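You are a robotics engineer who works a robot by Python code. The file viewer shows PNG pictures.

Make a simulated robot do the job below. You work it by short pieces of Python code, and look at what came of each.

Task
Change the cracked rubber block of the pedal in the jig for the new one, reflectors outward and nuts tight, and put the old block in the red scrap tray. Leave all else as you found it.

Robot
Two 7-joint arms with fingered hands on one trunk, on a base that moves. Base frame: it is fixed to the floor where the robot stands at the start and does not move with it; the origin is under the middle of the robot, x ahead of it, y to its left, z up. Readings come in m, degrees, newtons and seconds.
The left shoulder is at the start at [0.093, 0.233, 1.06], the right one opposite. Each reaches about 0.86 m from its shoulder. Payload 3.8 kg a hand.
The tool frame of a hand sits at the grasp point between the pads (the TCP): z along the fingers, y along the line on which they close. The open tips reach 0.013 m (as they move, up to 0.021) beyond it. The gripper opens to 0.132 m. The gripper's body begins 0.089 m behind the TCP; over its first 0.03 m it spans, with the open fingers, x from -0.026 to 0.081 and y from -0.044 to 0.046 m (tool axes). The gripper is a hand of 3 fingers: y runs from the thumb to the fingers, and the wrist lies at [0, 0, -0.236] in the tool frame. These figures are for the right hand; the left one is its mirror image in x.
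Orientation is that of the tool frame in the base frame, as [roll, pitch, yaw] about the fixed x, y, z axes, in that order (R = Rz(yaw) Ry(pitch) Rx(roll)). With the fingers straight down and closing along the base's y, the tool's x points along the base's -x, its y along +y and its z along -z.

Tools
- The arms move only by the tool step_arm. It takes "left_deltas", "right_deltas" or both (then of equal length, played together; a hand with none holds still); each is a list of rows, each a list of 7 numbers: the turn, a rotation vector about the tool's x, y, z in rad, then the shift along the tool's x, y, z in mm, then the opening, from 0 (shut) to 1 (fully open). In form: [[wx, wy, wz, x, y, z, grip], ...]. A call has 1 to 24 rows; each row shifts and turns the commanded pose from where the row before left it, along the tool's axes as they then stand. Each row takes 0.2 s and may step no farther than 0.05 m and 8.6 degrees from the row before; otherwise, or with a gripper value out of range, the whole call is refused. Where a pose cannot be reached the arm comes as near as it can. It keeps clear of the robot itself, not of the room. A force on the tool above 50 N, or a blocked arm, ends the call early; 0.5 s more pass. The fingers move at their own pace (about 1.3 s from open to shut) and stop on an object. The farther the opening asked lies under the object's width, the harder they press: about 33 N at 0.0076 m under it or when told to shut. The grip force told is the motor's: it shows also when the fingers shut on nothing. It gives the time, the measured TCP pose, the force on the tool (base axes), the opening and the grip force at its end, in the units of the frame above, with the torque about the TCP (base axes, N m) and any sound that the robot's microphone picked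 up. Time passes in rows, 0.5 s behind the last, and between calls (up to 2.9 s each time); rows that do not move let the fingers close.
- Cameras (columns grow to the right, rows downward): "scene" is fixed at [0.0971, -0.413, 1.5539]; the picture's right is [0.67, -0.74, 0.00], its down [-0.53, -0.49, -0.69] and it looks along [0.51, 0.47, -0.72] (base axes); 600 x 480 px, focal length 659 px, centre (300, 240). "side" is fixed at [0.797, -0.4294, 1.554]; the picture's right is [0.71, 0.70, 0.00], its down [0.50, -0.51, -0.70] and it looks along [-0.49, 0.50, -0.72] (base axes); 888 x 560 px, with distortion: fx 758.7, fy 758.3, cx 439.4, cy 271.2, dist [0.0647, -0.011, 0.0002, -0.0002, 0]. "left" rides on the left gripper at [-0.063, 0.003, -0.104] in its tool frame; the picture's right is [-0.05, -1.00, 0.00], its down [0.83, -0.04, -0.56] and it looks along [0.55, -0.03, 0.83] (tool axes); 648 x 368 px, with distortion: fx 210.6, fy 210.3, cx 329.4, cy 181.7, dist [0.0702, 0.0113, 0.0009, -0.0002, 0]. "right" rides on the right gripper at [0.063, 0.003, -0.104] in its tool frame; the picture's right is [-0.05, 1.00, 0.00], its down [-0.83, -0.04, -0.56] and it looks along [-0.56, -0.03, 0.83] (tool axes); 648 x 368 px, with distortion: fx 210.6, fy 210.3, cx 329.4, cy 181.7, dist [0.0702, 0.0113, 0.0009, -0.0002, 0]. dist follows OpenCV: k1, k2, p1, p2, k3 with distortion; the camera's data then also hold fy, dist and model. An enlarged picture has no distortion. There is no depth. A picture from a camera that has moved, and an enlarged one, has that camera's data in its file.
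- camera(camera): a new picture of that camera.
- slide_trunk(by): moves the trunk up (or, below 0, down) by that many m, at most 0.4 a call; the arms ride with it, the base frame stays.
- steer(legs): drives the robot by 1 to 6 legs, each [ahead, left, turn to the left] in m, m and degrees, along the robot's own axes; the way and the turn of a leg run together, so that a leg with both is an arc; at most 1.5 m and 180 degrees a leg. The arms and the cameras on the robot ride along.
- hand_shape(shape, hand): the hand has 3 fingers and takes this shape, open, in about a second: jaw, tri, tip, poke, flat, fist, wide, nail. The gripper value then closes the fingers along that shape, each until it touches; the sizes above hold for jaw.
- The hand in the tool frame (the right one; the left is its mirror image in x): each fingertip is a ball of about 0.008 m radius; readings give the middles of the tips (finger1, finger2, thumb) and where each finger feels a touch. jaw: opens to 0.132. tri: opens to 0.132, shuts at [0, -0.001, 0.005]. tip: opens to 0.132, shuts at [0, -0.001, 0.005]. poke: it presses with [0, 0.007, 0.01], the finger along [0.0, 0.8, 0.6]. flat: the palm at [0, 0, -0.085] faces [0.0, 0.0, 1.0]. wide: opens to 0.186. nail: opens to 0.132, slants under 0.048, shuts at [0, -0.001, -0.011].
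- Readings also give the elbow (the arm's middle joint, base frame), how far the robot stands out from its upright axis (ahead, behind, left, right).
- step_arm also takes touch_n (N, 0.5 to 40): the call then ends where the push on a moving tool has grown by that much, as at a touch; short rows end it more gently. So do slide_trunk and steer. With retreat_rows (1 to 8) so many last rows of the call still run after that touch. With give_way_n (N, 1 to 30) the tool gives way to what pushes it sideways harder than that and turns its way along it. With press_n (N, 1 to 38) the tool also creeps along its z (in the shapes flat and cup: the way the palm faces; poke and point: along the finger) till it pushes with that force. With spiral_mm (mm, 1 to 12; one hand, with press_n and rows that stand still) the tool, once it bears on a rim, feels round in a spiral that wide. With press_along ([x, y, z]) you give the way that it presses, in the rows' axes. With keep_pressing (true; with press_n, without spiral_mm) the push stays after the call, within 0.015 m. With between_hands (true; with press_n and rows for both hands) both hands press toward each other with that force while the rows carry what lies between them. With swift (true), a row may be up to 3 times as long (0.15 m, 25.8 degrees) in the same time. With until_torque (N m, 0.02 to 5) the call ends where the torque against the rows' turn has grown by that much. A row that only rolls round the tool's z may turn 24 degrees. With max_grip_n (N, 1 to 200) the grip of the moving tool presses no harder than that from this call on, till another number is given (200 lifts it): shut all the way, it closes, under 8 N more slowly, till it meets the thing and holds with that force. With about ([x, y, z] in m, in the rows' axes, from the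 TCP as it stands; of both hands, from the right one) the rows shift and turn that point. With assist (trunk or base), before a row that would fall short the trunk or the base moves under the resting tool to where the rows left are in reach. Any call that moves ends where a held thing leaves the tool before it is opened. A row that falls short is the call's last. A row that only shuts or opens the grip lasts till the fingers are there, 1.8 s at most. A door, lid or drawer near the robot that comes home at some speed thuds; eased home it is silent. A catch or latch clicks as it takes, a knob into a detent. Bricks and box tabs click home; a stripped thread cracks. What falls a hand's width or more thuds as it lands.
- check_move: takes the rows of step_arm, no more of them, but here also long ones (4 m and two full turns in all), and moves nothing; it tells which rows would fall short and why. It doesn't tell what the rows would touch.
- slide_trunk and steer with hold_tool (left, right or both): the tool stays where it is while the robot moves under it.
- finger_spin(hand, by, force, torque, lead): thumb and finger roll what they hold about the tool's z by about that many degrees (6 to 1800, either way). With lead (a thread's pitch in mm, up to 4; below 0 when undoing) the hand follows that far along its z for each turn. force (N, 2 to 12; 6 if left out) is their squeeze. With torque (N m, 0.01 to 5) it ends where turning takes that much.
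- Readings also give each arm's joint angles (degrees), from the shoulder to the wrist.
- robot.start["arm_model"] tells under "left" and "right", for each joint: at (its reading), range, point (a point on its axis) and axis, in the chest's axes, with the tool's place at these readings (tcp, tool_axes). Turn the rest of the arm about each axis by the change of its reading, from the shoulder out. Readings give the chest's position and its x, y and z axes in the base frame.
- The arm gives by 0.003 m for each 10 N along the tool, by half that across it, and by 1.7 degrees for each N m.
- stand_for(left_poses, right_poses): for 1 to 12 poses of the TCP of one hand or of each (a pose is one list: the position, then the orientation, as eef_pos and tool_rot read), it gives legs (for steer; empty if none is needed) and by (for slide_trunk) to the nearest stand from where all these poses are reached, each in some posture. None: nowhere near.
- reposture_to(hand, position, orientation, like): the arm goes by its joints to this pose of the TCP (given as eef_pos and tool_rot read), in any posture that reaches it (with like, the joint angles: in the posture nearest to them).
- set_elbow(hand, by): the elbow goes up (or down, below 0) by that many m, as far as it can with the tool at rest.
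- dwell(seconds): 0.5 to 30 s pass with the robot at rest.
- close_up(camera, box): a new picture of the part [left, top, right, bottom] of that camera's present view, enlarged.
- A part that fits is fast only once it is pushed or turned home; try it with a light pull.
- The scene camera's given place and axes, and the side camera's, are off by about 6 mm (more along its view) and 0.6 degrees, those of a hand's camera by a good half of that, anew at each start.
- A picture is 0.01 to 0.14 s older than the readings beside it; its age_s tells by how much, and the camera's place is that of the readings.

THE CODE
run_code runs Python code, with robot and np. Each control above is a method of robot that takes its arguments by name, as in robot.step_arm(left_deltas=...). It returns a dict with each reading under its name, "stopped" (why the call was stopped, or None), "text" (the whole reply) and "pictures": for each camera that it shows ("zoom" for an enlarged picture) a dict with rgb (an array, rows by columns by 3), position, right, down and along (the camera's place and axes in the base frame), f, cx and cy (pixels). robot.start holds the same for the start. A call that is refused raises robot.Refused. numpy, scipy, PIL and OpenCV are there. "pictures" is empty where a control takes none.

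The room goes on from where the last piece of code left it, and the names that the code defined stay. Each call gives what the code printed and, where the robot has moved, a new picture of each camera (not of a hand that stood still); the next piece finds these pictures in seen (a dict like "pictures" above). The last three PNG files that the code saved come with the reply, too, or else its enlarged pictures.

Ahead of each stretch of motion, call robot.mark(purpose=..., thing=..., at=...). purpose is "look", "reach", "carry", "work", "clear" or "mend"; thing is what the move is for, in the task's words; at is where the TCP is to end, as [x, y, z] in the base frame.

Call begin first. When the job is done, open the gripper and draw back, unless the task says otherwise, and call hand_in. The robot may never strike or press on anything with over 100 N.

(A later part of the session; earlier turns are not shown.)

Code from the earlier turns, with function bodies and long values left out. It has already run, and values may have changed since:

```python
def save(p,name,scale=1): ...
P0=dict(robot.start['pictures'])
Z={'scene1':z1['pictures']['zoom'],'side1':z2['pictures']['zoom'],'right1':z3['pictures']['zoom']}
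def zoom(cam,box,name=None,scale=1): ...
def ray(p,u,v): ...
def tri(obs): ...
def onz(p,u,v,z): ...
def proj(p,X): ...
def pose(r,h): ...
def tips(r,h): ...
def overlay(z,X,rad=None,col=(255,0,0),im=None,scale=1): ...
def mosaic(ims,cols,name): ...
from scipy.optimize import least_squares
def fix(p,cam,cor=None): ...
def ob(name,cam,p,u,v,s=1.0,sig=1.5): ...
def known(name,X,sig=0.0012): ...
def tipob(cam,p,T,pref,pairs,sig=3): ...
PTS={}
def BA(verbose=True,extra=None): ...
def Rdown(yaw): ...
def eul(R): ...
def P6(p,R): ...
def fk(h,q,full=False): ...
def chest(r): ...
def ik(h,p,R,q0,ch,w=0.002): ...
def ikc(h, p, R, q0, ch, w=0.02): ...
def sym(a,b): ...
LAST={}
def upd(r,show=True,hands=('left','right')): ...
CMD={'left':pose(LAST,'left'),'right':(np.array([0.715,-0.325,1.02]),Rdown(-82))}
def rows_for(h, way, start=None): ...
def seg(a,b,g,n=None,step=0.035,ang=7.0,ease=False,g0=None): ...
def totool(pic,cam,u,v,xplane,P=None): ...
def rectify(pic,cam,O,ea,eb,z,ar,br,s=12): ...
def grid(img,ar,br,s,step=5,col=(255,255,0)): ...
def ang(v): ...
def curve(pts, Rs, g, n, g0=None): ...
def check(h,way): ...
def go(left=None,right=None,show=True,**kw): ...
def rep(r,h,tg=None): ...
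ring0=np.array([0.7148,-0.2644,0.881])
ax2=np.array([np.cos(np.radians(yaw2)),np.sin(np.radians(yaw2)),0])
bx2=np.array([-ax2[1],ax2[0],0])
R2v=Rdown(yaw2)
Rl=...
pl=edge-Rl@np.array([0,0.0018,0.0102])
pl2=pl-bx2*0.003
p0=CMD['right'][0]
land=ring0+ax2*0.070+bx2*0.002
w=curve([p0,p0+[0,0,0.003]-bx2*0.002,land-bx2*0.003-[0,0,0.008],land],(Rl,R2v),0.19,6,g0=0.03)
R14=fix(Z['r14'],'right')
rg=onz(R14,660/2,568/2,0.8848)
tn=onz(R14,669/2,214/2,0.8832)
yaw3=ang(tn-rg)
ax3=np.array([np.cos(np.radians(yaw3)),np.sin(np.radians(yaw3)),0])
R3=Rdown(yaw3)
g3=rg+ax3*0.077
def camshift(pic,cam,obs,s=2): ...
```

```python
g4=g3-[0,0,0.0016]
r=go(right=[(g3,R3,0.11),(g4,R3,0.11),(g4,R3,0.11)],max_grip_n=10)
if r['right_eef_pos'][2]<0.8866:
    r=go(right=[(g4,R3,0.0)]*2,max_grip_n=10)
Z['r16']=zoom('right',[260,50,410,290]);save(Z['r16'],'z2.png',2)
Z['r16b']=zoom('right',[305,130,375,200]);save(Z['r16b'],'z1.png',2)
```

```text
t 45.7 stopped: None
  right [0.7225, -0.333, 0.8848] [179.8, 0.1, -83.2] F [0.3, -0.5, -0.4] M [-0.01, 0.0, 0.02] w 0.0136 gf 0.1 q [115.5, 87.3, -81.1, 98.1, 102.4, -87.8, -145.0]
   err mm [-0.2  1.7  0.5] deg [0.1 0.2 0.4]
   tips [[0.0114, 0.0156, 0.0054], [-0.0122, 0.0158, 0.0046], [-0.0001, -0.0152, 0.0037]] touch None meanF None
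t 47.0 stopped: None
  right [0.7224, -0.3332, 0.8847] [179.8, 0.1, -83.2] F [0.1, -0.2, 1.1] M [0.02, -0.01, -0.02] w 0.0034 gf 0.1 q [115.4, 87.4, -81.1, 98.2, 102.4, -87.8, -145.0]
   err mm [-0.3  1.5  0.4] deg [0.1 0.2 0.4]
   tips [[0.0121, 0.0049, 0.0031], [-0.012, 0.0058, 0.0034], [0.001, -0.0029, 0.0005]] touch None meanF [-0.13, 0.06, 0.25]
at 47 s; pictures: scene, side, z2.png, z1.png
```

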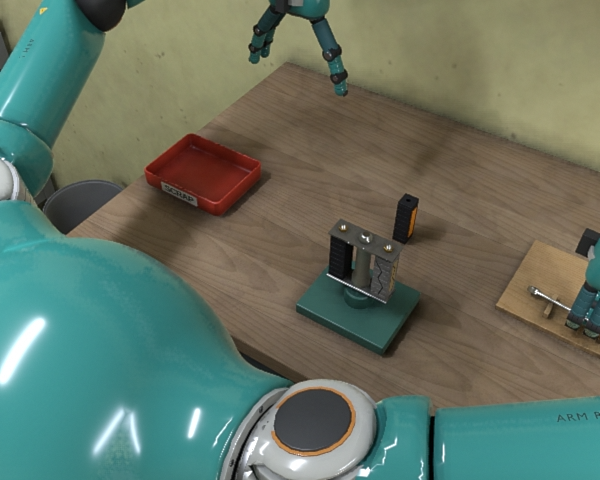

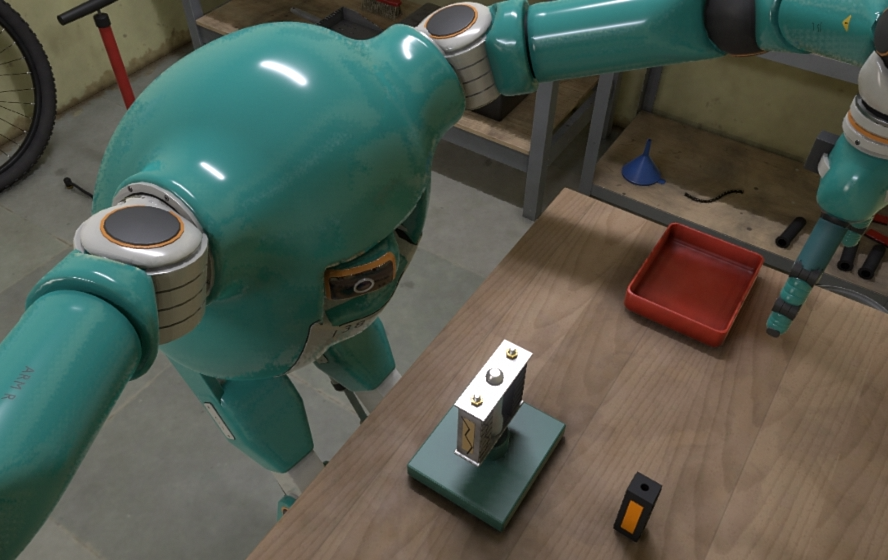

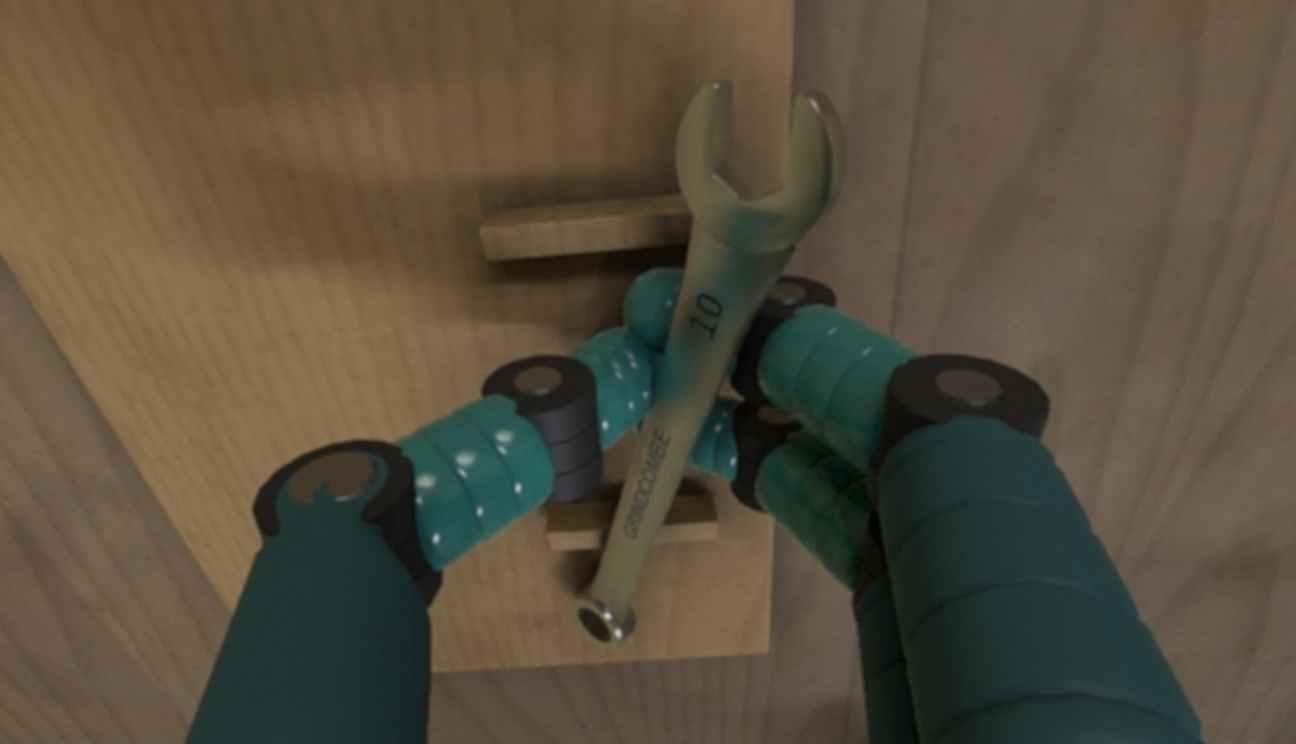

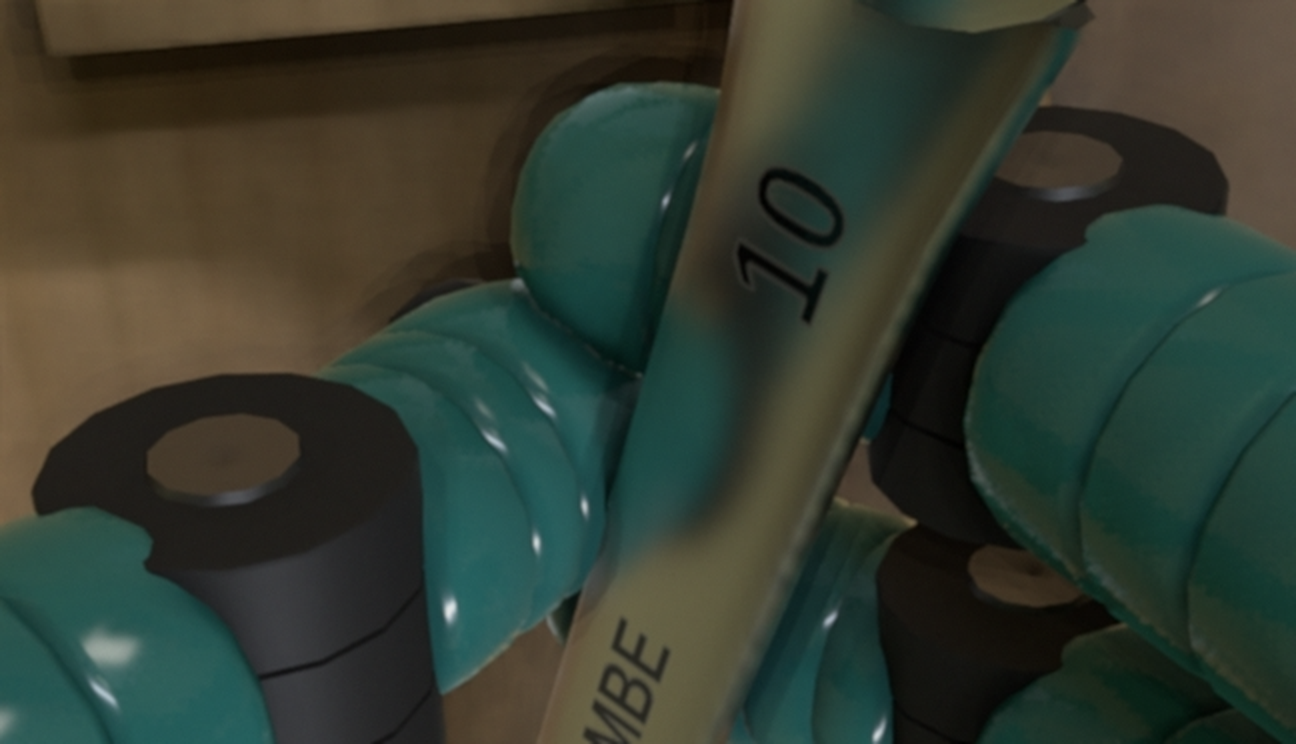

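```python
robot.mark(purpose='reach',thing='nuts',at=[0.60,0.09,1.05])
r=upd(robot.hand_shape(shape='nail',hand='left'),False);rep(r,'left')
CMD['left']=pose(r,'left')
w=seg(CMD['left'],(np.array([0.60,0.09,1.05]),Rdown(-80)),0.13,ang=7.5)
print(check('left',w))
r=go(left=w)
Z['l17']=zoom('left',[220,110,440,260]);save(Z['l17'],'z1.png',2)
u,v=proj(fix(r['pictures']['side'],'side'),pose(r,'left')[0])[0]
Z['d17']=zoom('side',[int(u-60),int(v-70),int(u+60),int(v+25)]);save(Z['d17'],'z2.png',1.3)
u,v=proj(fix(r['pictures']['scene'],'scene'),pose(r,'left')[0])[0]
Z['s17']=zoom('scene',[int(u-50),int(v-55),int(u+50),int(v+25)]);save(Z['s17'],'z3.png',1.5)
```

```text
left [0.7077, 0.1596, 1.0476] [180.0, 0.0, -174.8] F [-0.7, 0.2, 0.3] M [-0.01, 0.01, -0.01] w 0.1317 gf 0.0 q [129.2, 56.7, -63.4, 78.0, -77.0, 112.8, -35.2]
   tips [[-0.012, 0.0738, 0.0048], [0.012, 0.0741, 0.0057], [-0.0008, -0.0748, 0.0041]] touch None meanF None
every row is in reach
left fingertips at the last pose, as now bent (base frame): [[0.525, 0.089, 1.045], [0.529, 0.065, 1.045], [0.674, 0.103, 1.046]]
t 51.0 stopped: None
  left [0.5996, 0.0885, 1.0501] [-179.6, 0.1, -79.9] F [0.0, -1.1, -1.0] M [0.0, -0.02, 0.0] w 0.016 gf 0.0 q [148.2, 61.8, -84.1, 102.2, -57.2, 96.4, 78.3]
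   err mm [-0.4 -1.5  0.1] deg [ 0.2 -0.4  0.1]
   tips [[-0.0128, 0.0159, -0.0108], [0.0129, 0.0158, -0.0106], [-0.0007, -0.0181, -0.012]] touch None meanF None
Traceback (most recent call last):
  File "code36", line 9, in <module>
    u,v=proj(fix(r['pictures']['side'],'side'),pose(r,'left')[0])[0]
                 ~~~~~~~~~~~~~^^^^^^^^
KeyError: 'side'
at 51 s; pictures: scene, right, left, side, z1.png
```

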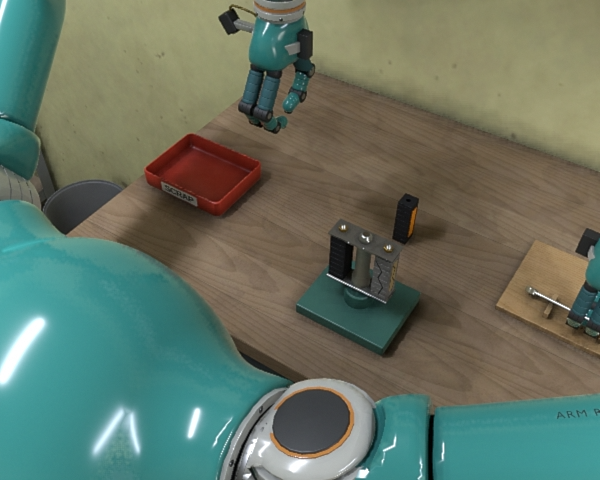

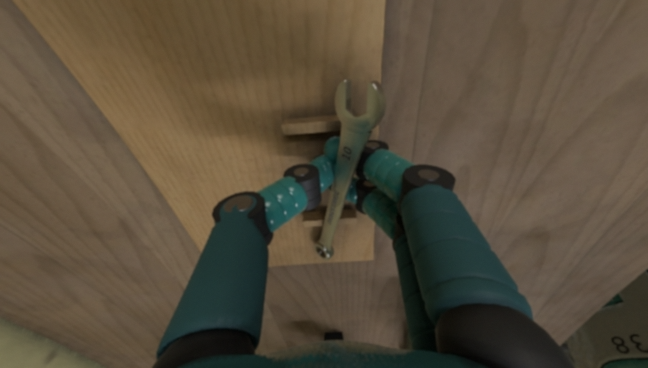

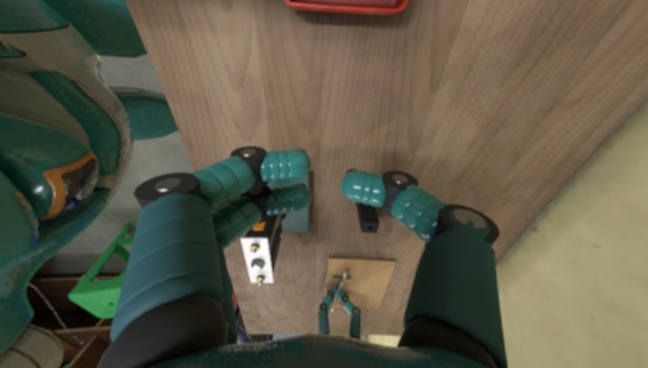

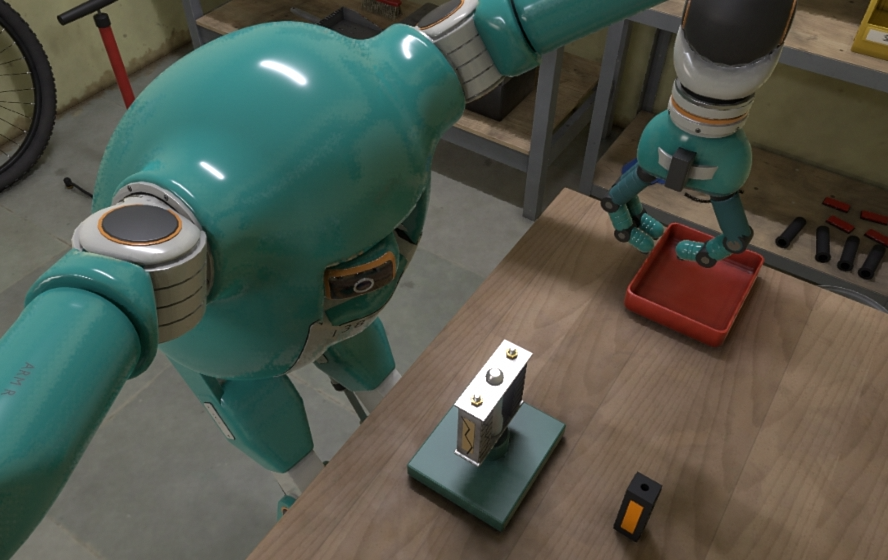

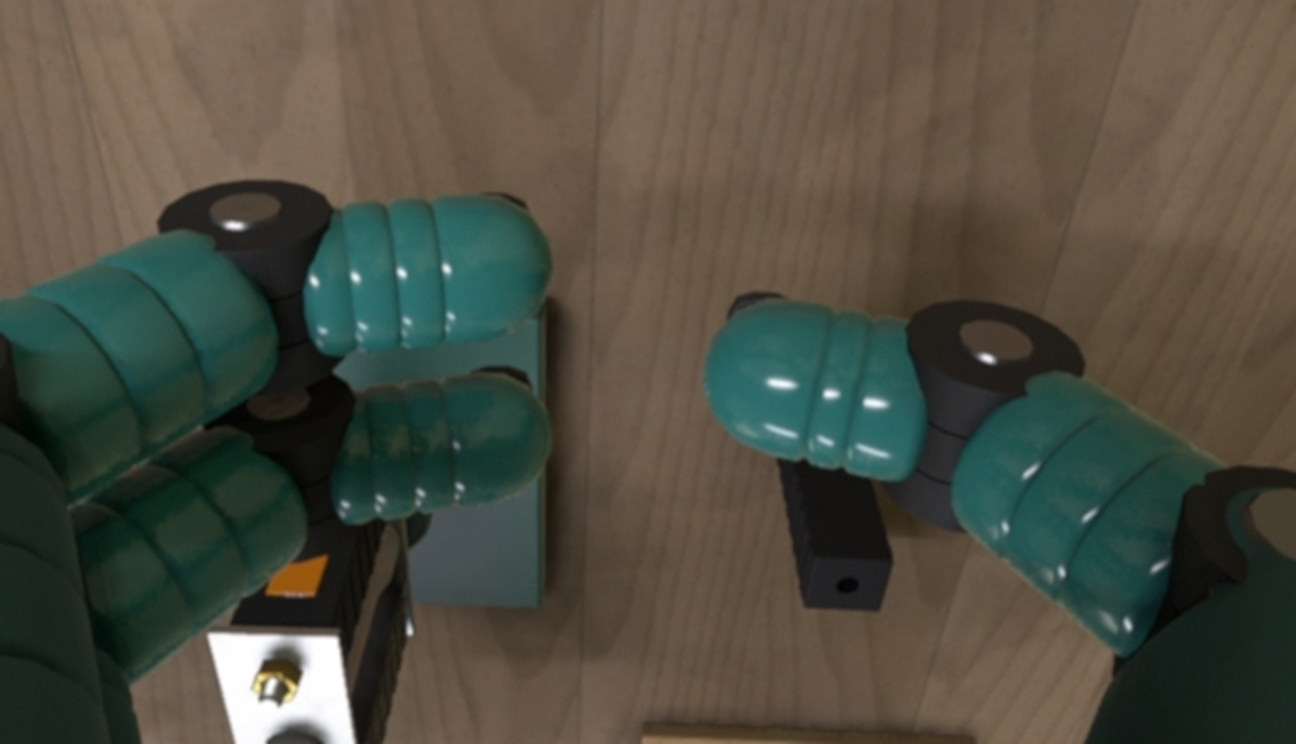

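```python
def zoomat(cam,X,half,name=None,scale=1):
    base=P0[cam] if cam in('scene','side') else robot.camera(camera=cam)['pictures'][cam]
    u,v=proj(fix(base,cam),X)[0];H,W=base['rgb'].shape[:2]
    hx,hy=half,half*H/W
    u=min(max(u,hx),W-hx);v=min(max(v,hy),H-hy)
    return zoom(cam,[int(round(u-hx)),int(round(v-hy)),int(round(u+hx)),int(round(v+hy))],name,scale)
pL=pose(LAST,'left')[0]
Z['d17']=zoomat('side',pL+[0,0,0.015],65,'z1.png',1.3)
Z['s17']=zoomat('scene',pL+[0,0,0.015],35,'z2.png',1.5)
Z['l17b']=zoomat('left',np.array([0.728,-0.33,0.89]),40,'z3.png',2)
```

```text
at 51 s; pictures: z1.png, z2.png, z3.png
```

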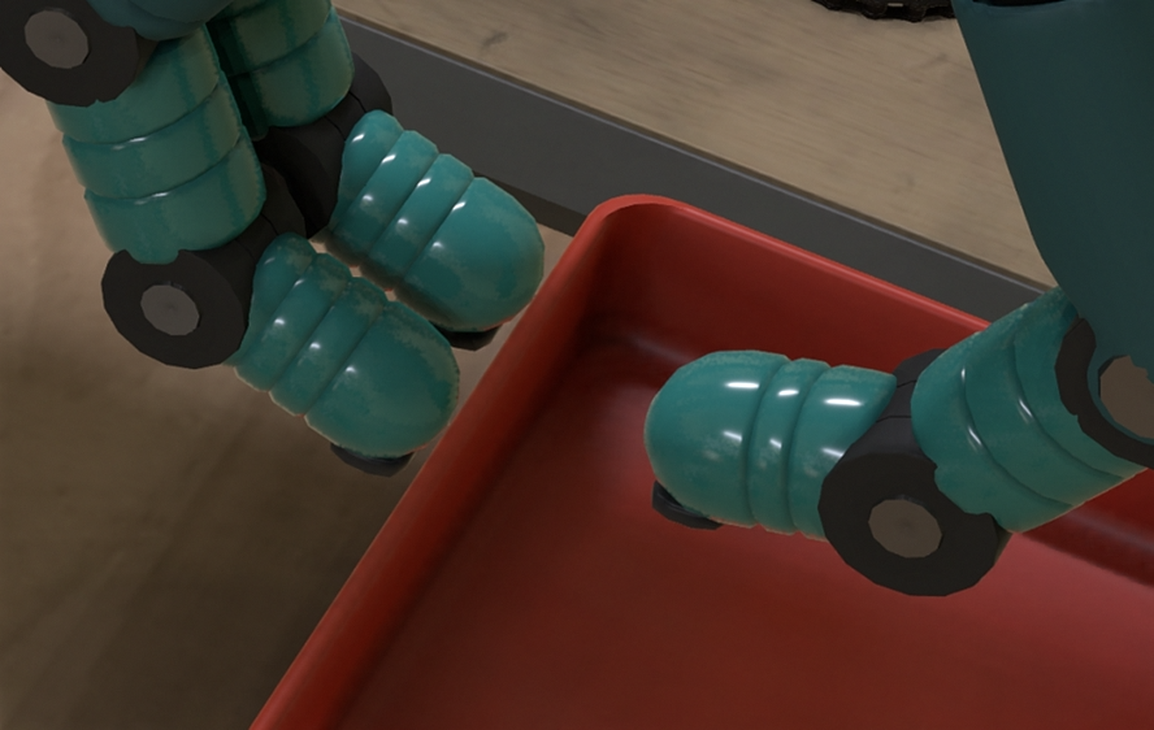

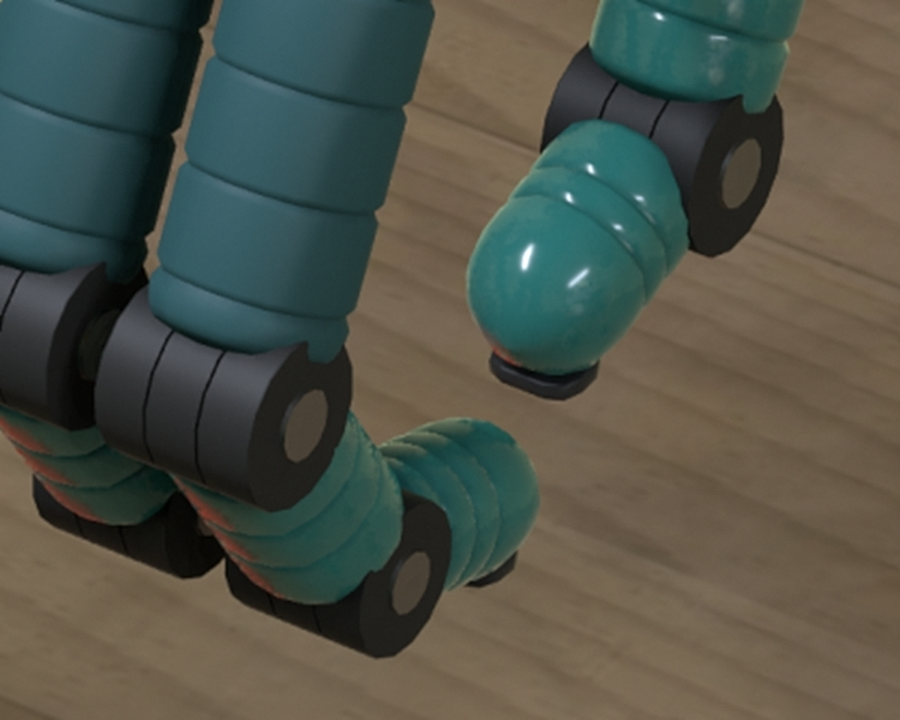

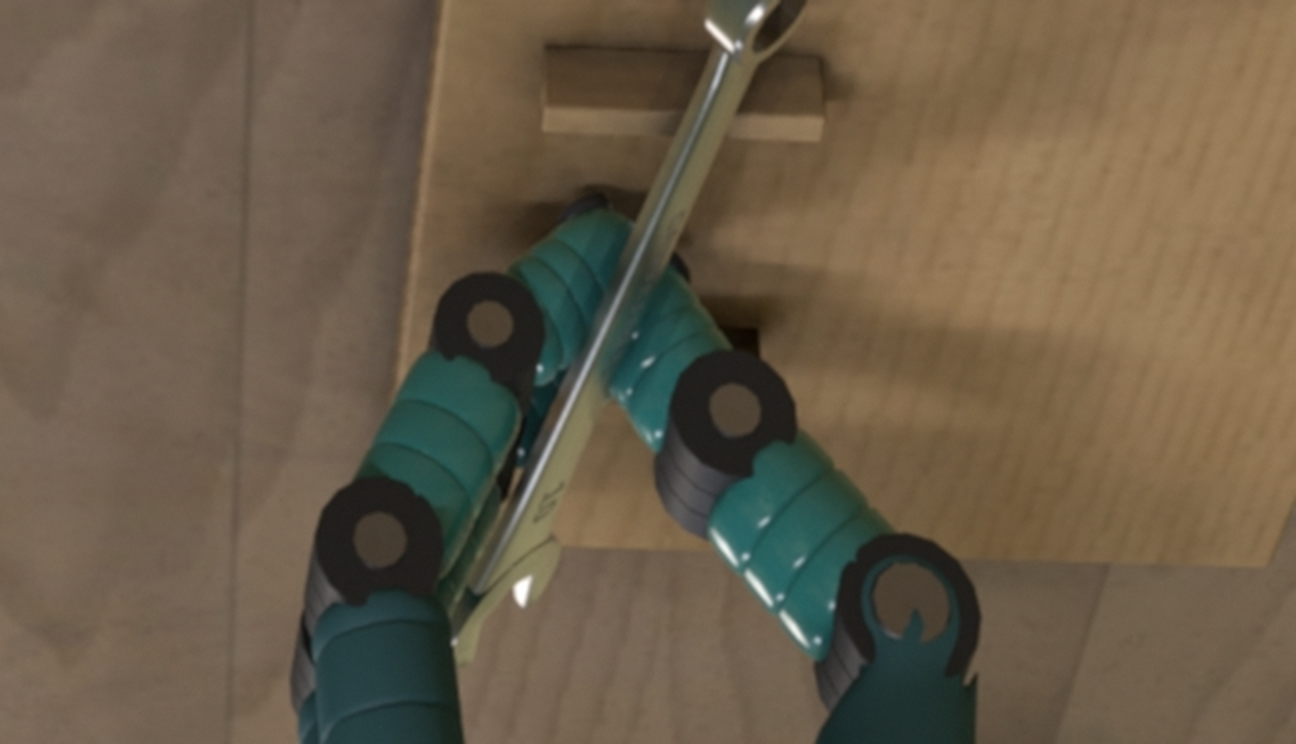

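```python
robot.mark(purpose='mend',thing='spanner',at=[0.7227,-0.3347,0.889])
r=go(right=[(g4,R3,0.03),(g4+[0,0,0.001],R3,0.055),(g4+[0,0,0.002],R3,0.055),(g4+[0,0,0.003],R3,0.055)],max_grip_n=10)
Z['r18']=zoom('right',[260,50,410,290]);save(Z['r18'],'z2.png',2)
Z['l18']=zoomat('left',np.array([0.728,-0.33,0.885]),40,'z3.png',2)
```

```text
t 52.7 stopped: None
  right [0.7226, -0.333, 0.8883] [179.8, 0.1, -83.2] F [-0.3, -0.7, 0.2] M [0.0, 0.0, -0.02] w 0.0057 gf 0.1 q [117.7, 87.5, -83.6, 98.1, 103.2, -87.3, -145.2]
   err mm [-0.1  1.7  1. ] deg [0.1 0.2 0.4]
   tips [[0.012, 0.0111, 0.0062], [-0.0116, 0.0109, 0.0058], [-0.0001, -0.0124, 0.004]] touch None meanF None
at 53 s; pictures: scene, right, side, z2.png, z3.png
```

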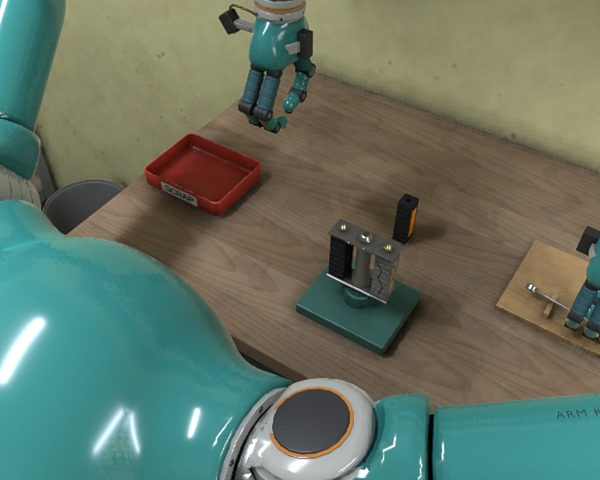

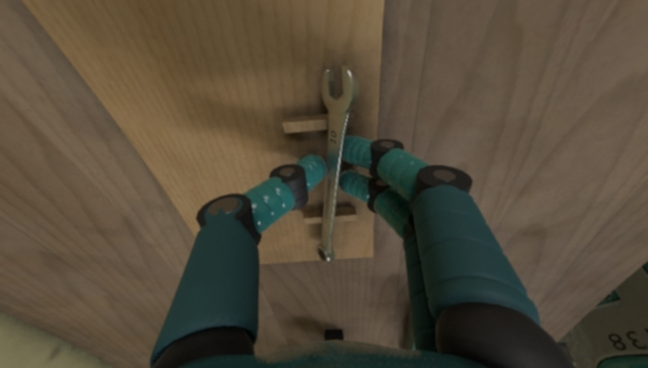

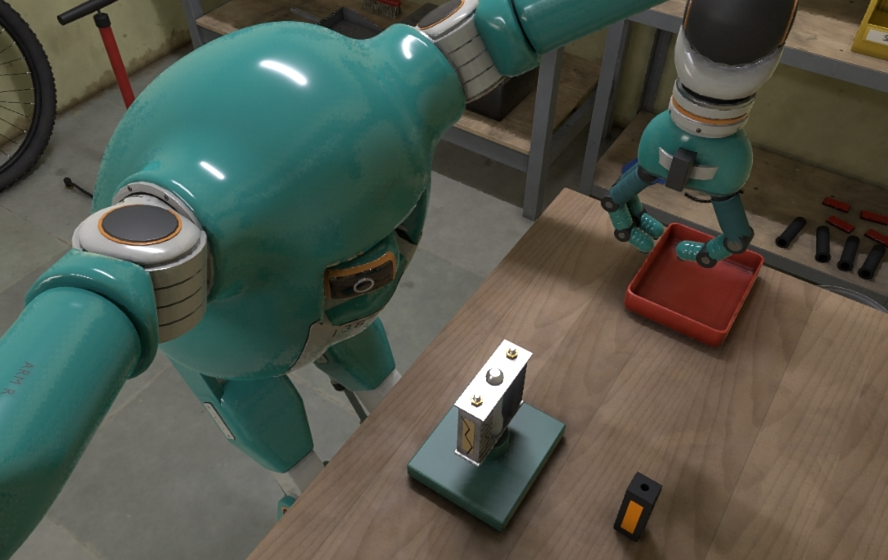

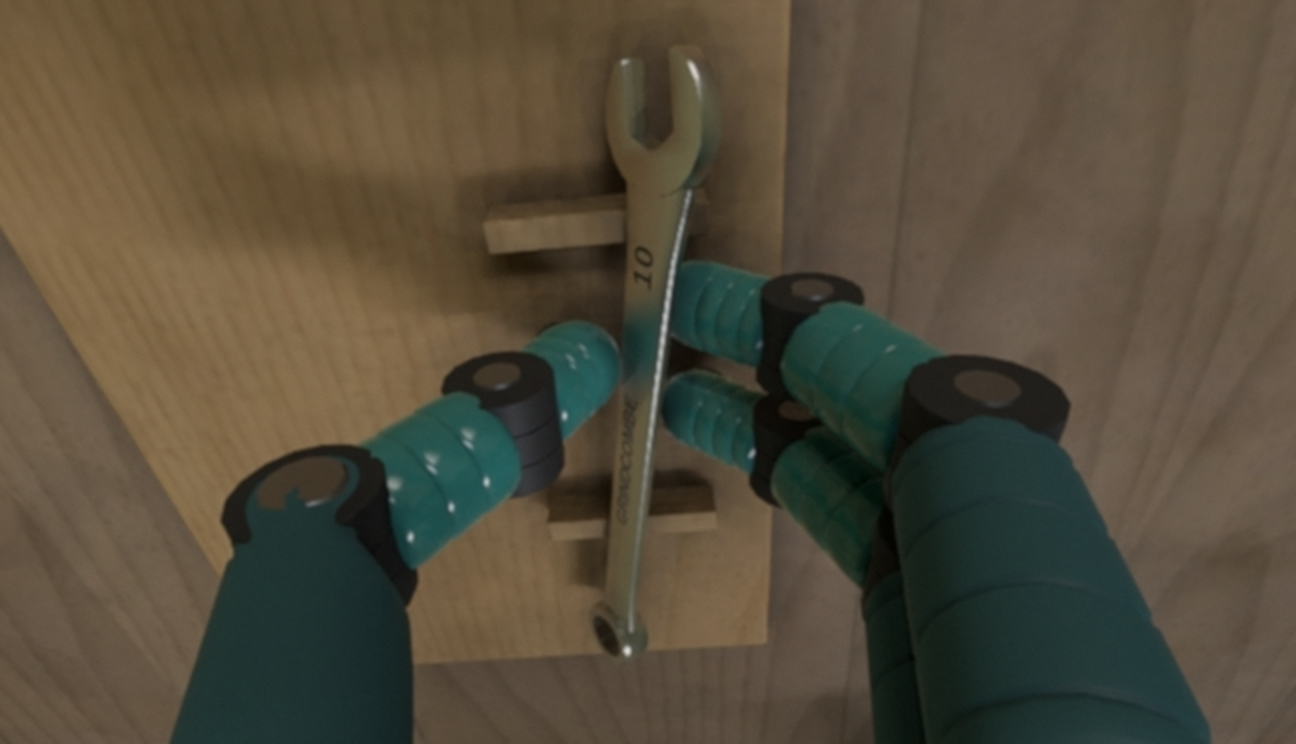

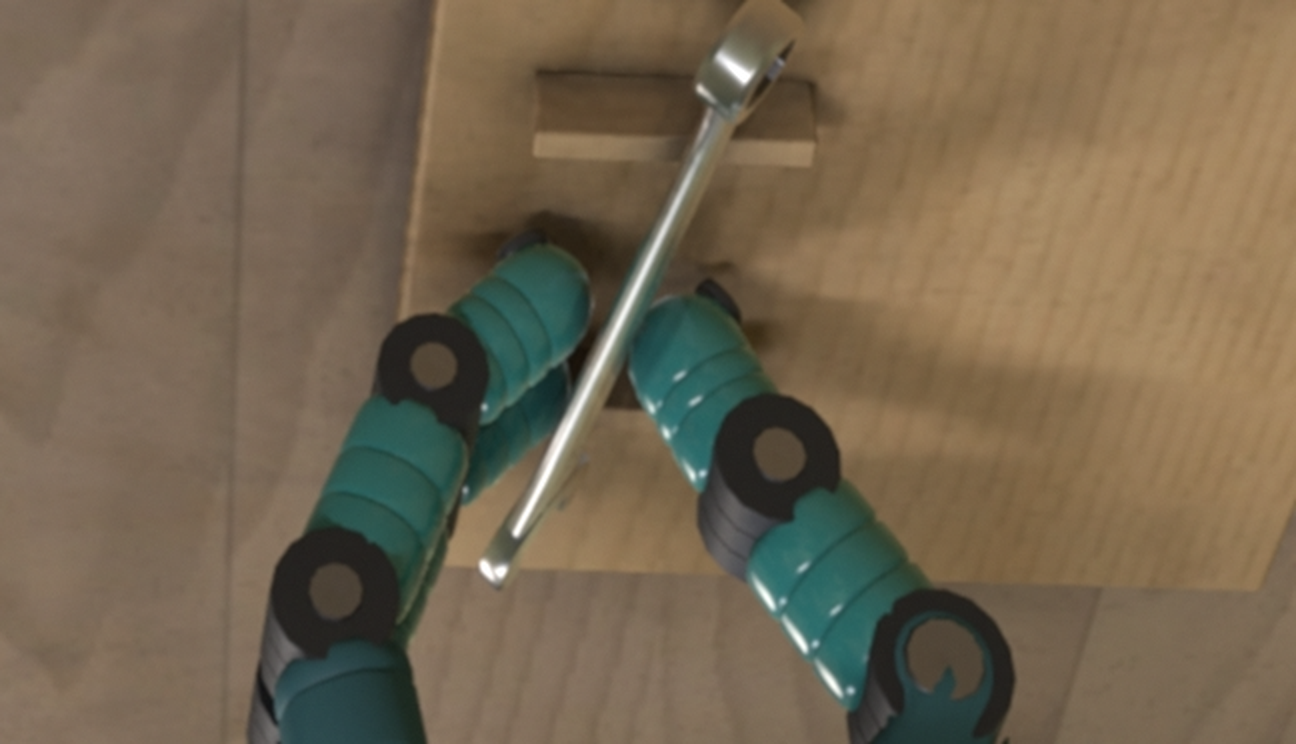

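```python
R18=fix(Z['r18'],'right');L18=fix(Z['l18'],'left');p,R=pose(LAST,'right')
for nm,a,b in [('upper jaw',(688,58),(492,574)),('ring',(619,630),(752,62)),('neck top',(689,190),(530,505))]:
    X,e=tri([(R18,a[0]/2,a[1]/2),(L18,b[0]/2,b[1]/2)]);print(nm,X,e,R.T@(X-p)*1000)
print('barL',tri([(R18,551/2,540/2),(L18,816/2,142/2)]),PTS['barL_f1'])
T=tips(LAST,'right')
im=overlay(L18,T,.008,scale=2);im.save('z1.png')
Z['s18']=zoom('scene',[510,260,600,350]);save(Z['s18'],'z2.png',1.5)
```

```text
upper jaw [ 0.7202 -0.3852  0.8863] [1.8, 1.8] [51.5329  8.5691  1.8921]
ring [ 0.7236 -0.253   0.8834] [0.7, 0.7] [-79.3131 -10.5007   4.9732]
neck top [ 0.7196 -0.3658  0.8858] [0.1, 0.1] [32.2043  6.8637  2.4285]
barL (array([ 0.7411, -0.2784,  0.8775]), [1.2, 1.2]) [ 0.7421 -0.2811  0.8801]
at 53 s; pictures: z1.png, z2.png
```

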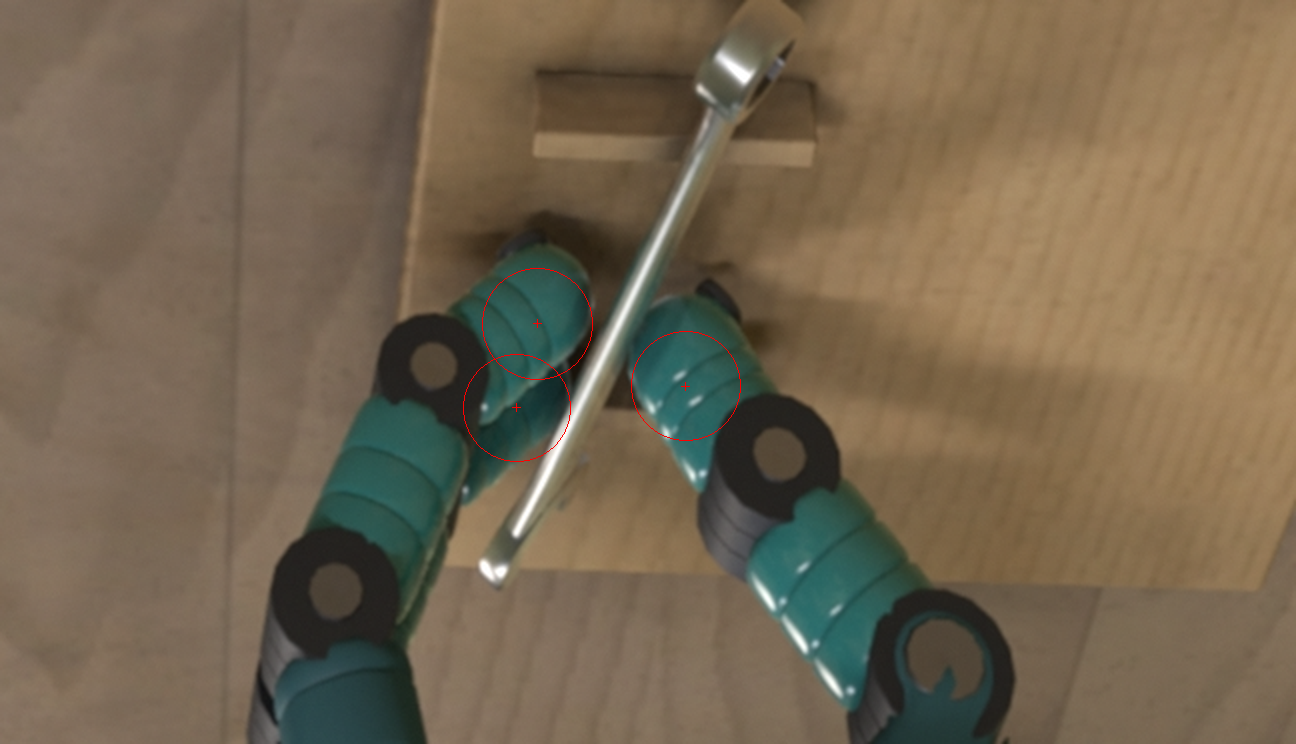

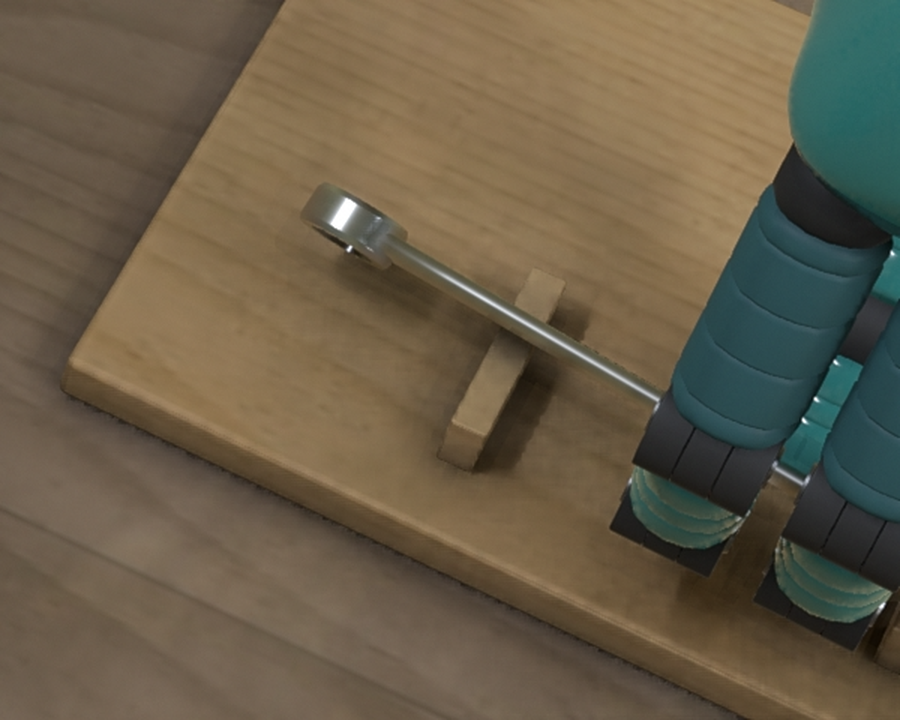

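```python
g5=CMD['right'][0]+[0.0003,0,0.0012];R5=Rdown(-88.5)
r=go(right=[(g5,R5,0.055),(g5,R5,0.055),(g5,R5,0.012),(g5,R5,0.012)],max_grip_n=10)
Z['r19']=zoom('right',[260,50,410,290]);save(Z['r19'],'z2.png',2)
Z['l19']=zoomat('left',np.array([0.728,-0.33,0.885]),40,'z3.png',2)
```

```text
t 54.2 stopped: None
  right [0.7241, -0.3359, 0.8894] [179.8, 0.0, -88.5] F [-0.2, 0.0, -0.2] M [-0.03, 0.0, 0.02] w 0.0014 gf 10.3 q [117.7, 87.5, -83.5, 97.9, 103.2, -87.6, -140.1]
   err mm [ 1.1 -1.2  0.9] deg [-0.   0.2  0. ]
   tips [[0.0115, 0.007, 0.0048], [-0.0126, 0.0068, 0.0053], [0.0001, -0.0073, 0.0033]] touch [[0.0121, 0.0015, 0.004], [-0.0109, 0.0015, 0.0038], [0.0003, -0.0019, 0.0039]] meanF [-0.12, -0.16, 0.11]
at 54 s; pictures: scene, right, side, z2.png, z3.png
```

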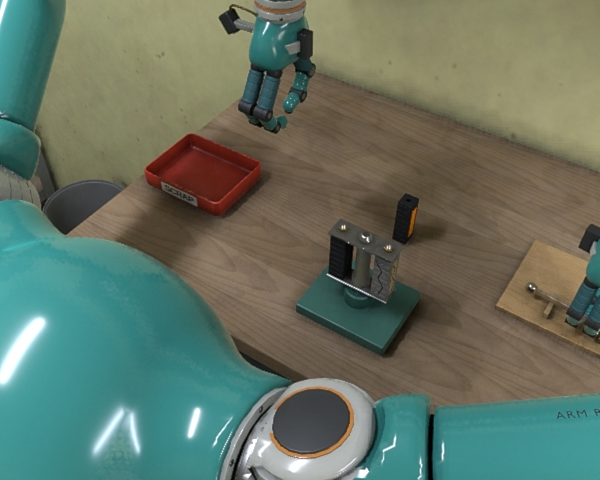

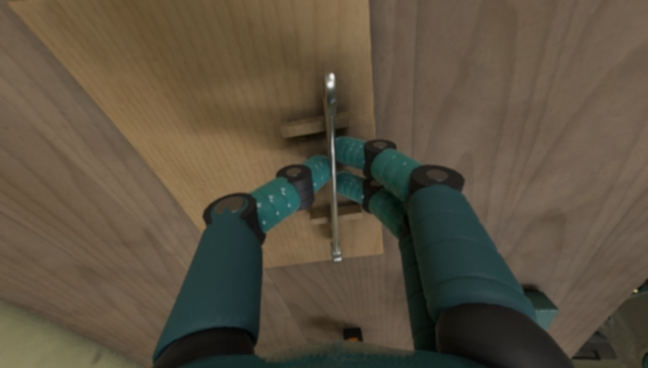

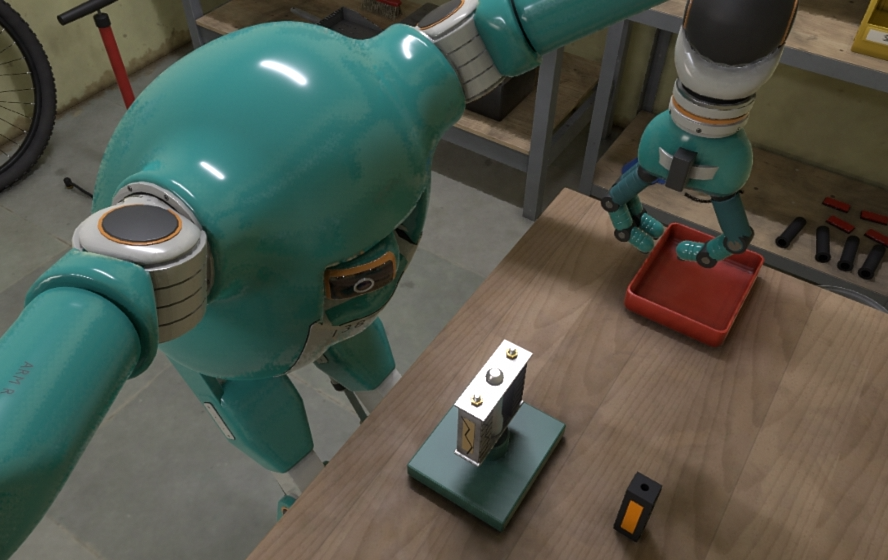

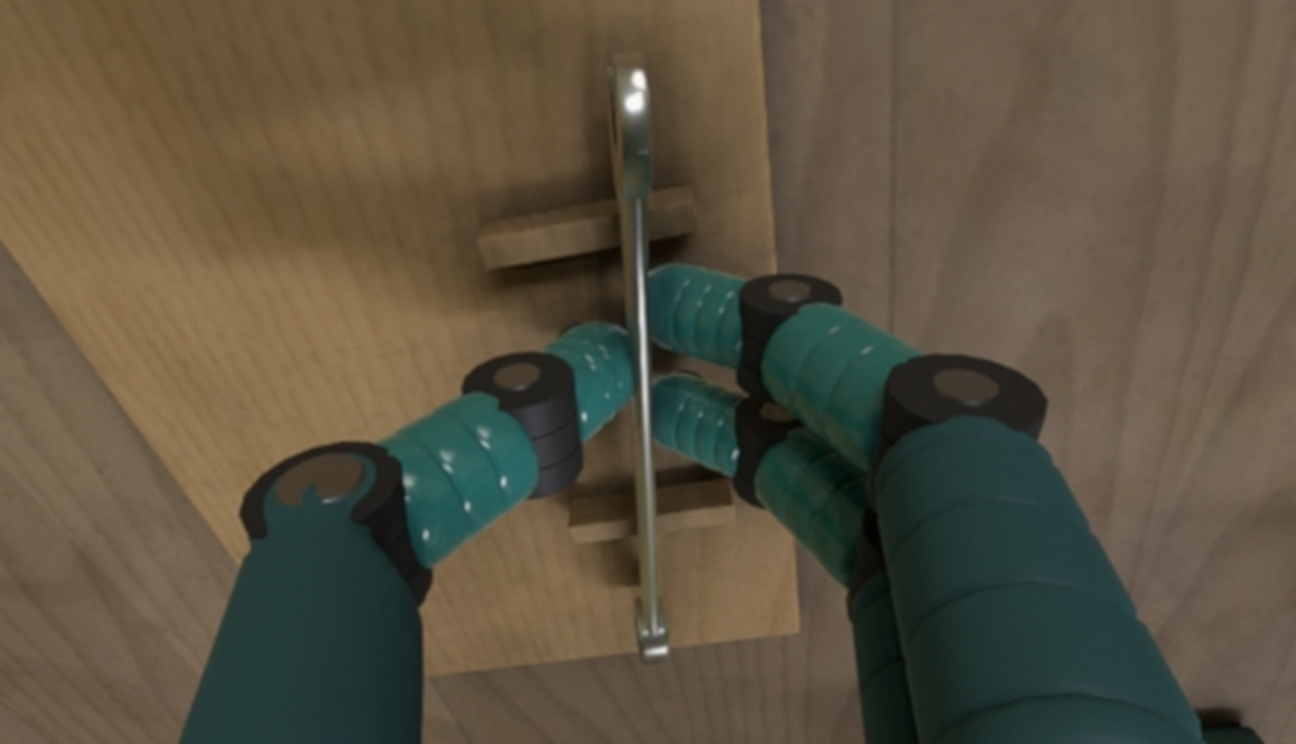

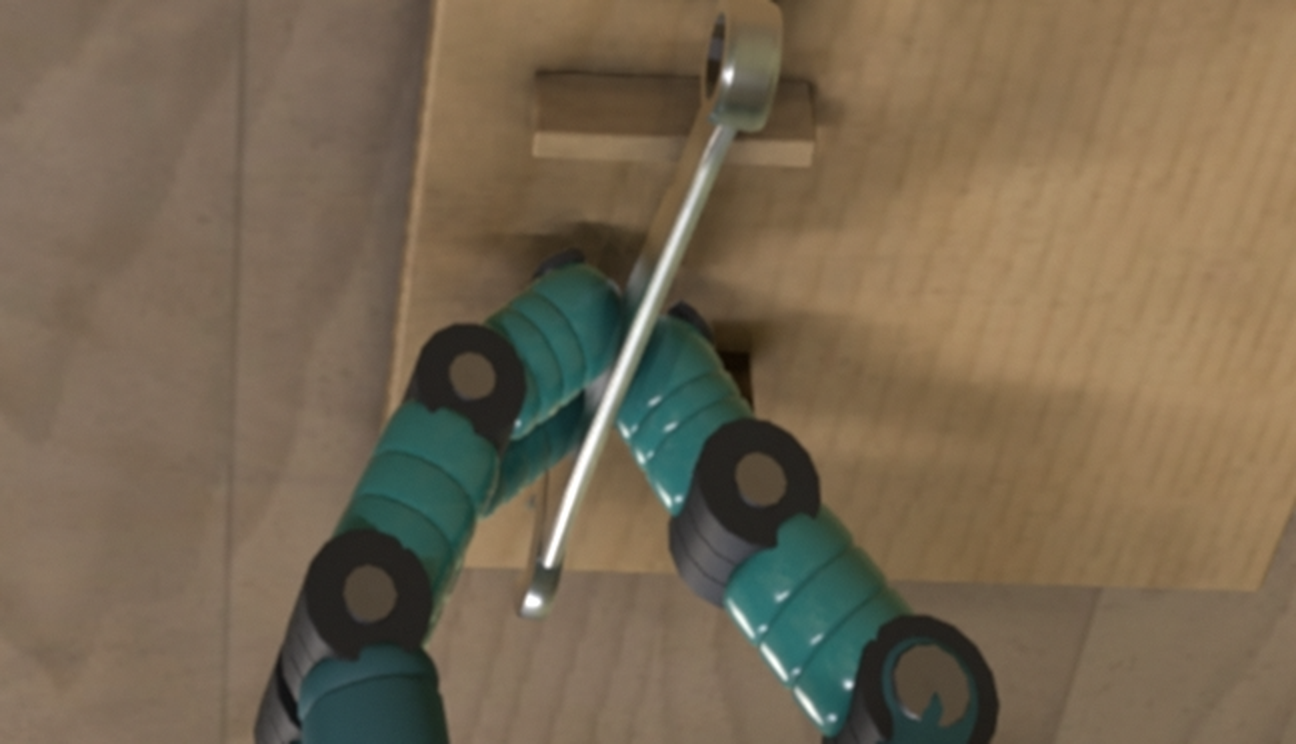

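```python
r=go(right=[(g5,R5,0.0),(g5,R5,0.0)],max_grip_n=17)
def Rlevel(d):
    z=np.array([np.cos(np.radians(d)),np.sin(np.radians(d)),0]);y=np.array([0,0,-1.]);return np.stack([np.cross(y,z),y,z],1)
ringT=np.array([-0.080,0,0.0045]);ch=chest(LAST)
for nm in('boltR','boltL'):
    q=np.array([100,90,-70,120,30,-40,-90.])
    for d in (40,55,70,85,100,115,130):
        R=Rlevel(d);p=PTS[nm]-R@ringT;p[2]=0.995
        q,e,m,el=ikc('right',p,R,q,ch);print(nm,d,np.round(p,3),np.round(q),round(e,1),round(m),np.round(el,2))
Z['r20']=zoom('right',[260,50,410,290]);save(Z['r20'],'z2.png',2)
```

```text
t 54.8 stopped: None
  right [0.724, -0.3359, 0.8893] [179.8, 0.0, -88.4] F [0.1, -0.3, 0.5] M [-0.04, -0.04, 0.03] w 0.0014 gf 16.5 q [117.7, 87.5, -83.5, 97.9, 103.2, -87.6, -140.1]
   err mm [ 1.  -1.2  0.8] deg [-0.   0.2  0.1]
   tips [[0.0115, 0.007, 0.0048], [-0.0126, 0.0068, 0.0041], [0.0001, -0.0073, 0.0033]] touch [[0.0123, 0.0018, 0.0035], [-0.0118, 0.0022, 0.0036], [-0.0005, -0.0027, 0.0042]] meanF [0.22, -0.03, 0.28]
boltR 40 [ 0.608 -0.191  0.995] [  19.  145.  -31.  142.   94.   62. -170.] 56.8 2 [ 0.37 -0.47  1.28]
boltR 55 [ 0.623 -0.176  0.995] [  14.  145.  -23.  140.   92.   62. -170.] 20.6 2 [ 0.38 -0.46  1.28]
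boltR 70 [ 0.634 -0.158  0.995] [ -22.  111.   31.  128.   55.   33. -148.] 0.0 16 [ 0.36 -0.57  1.13]
boltR 85 [ 0.639 -0.138  0.995] [ -33.  124.   40.  114.   45.   51. -136.] 0.0 23 [ 0.42 -0.53  1.16]
boltR 100 [ 0.64  -0.117  0.995] [ -43.  135.   49.   99.   37.   66. -128.] 0.0 12 [ 0.47 -0.49  1.15]
boltR 115 [ 0.635 -0.097  0.995] [ -53.  144.   61.   85.   28.   79. -120.] 0.0 3 [ 0.51 -0.45  1.13]
boltR 130 [ 0.624 -0.079  0.995] [ -64.  145.   81.   84.   13.   82. -110.] 28.4 2 [ 0.51 -0.45  1.1 ]
boltL 40 [ 0.597 -0.13   0.995] [  18.   70.    0.  142.   14.   -6. -127.] 69.0 2 [ 0.32 -0.57  0.92]
boltL 55 [ 0.612 -0.115  0.995] [  25.   74.   -0.  142.   64.   -9. -169.] 25.5 2 [ 0.35 -0.57  0.94]
boltL 70 [ 0.623 -0.097  0.995] [ 33.  66.  -1. 137. -78.  23. -27.] 0.0 7 [ 0.37 -0.55  0.9 ]
boltL 85 [ 0.629 -0.077  0.995] [ 44.  55.  -2. 124. -60.  45. -45.] 0.0 20 [ 0.42 -0.5   0.86]
boltL 100 [ 0.629 -0.056  0.995] [ 59.  63. -21. 111. -34.  50. -67.] 0.0 33 [ 0.47 -0.5   0.92]
boltL 115 [ 0.624 -0.036  0.995] [ 79.  65. -45.  99. -16.  62. -83.] 0.0 45 [ 0.52 -0.47  0.97]
boltL 130 [ 0.613 -0.018  0.995] [ 95.  59. -63.  87.  -7.  77. -92.] 0.0 38 [ 0.56 -0.42  1.01]
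at 55 s; pictures: scene, side, z2.png
```

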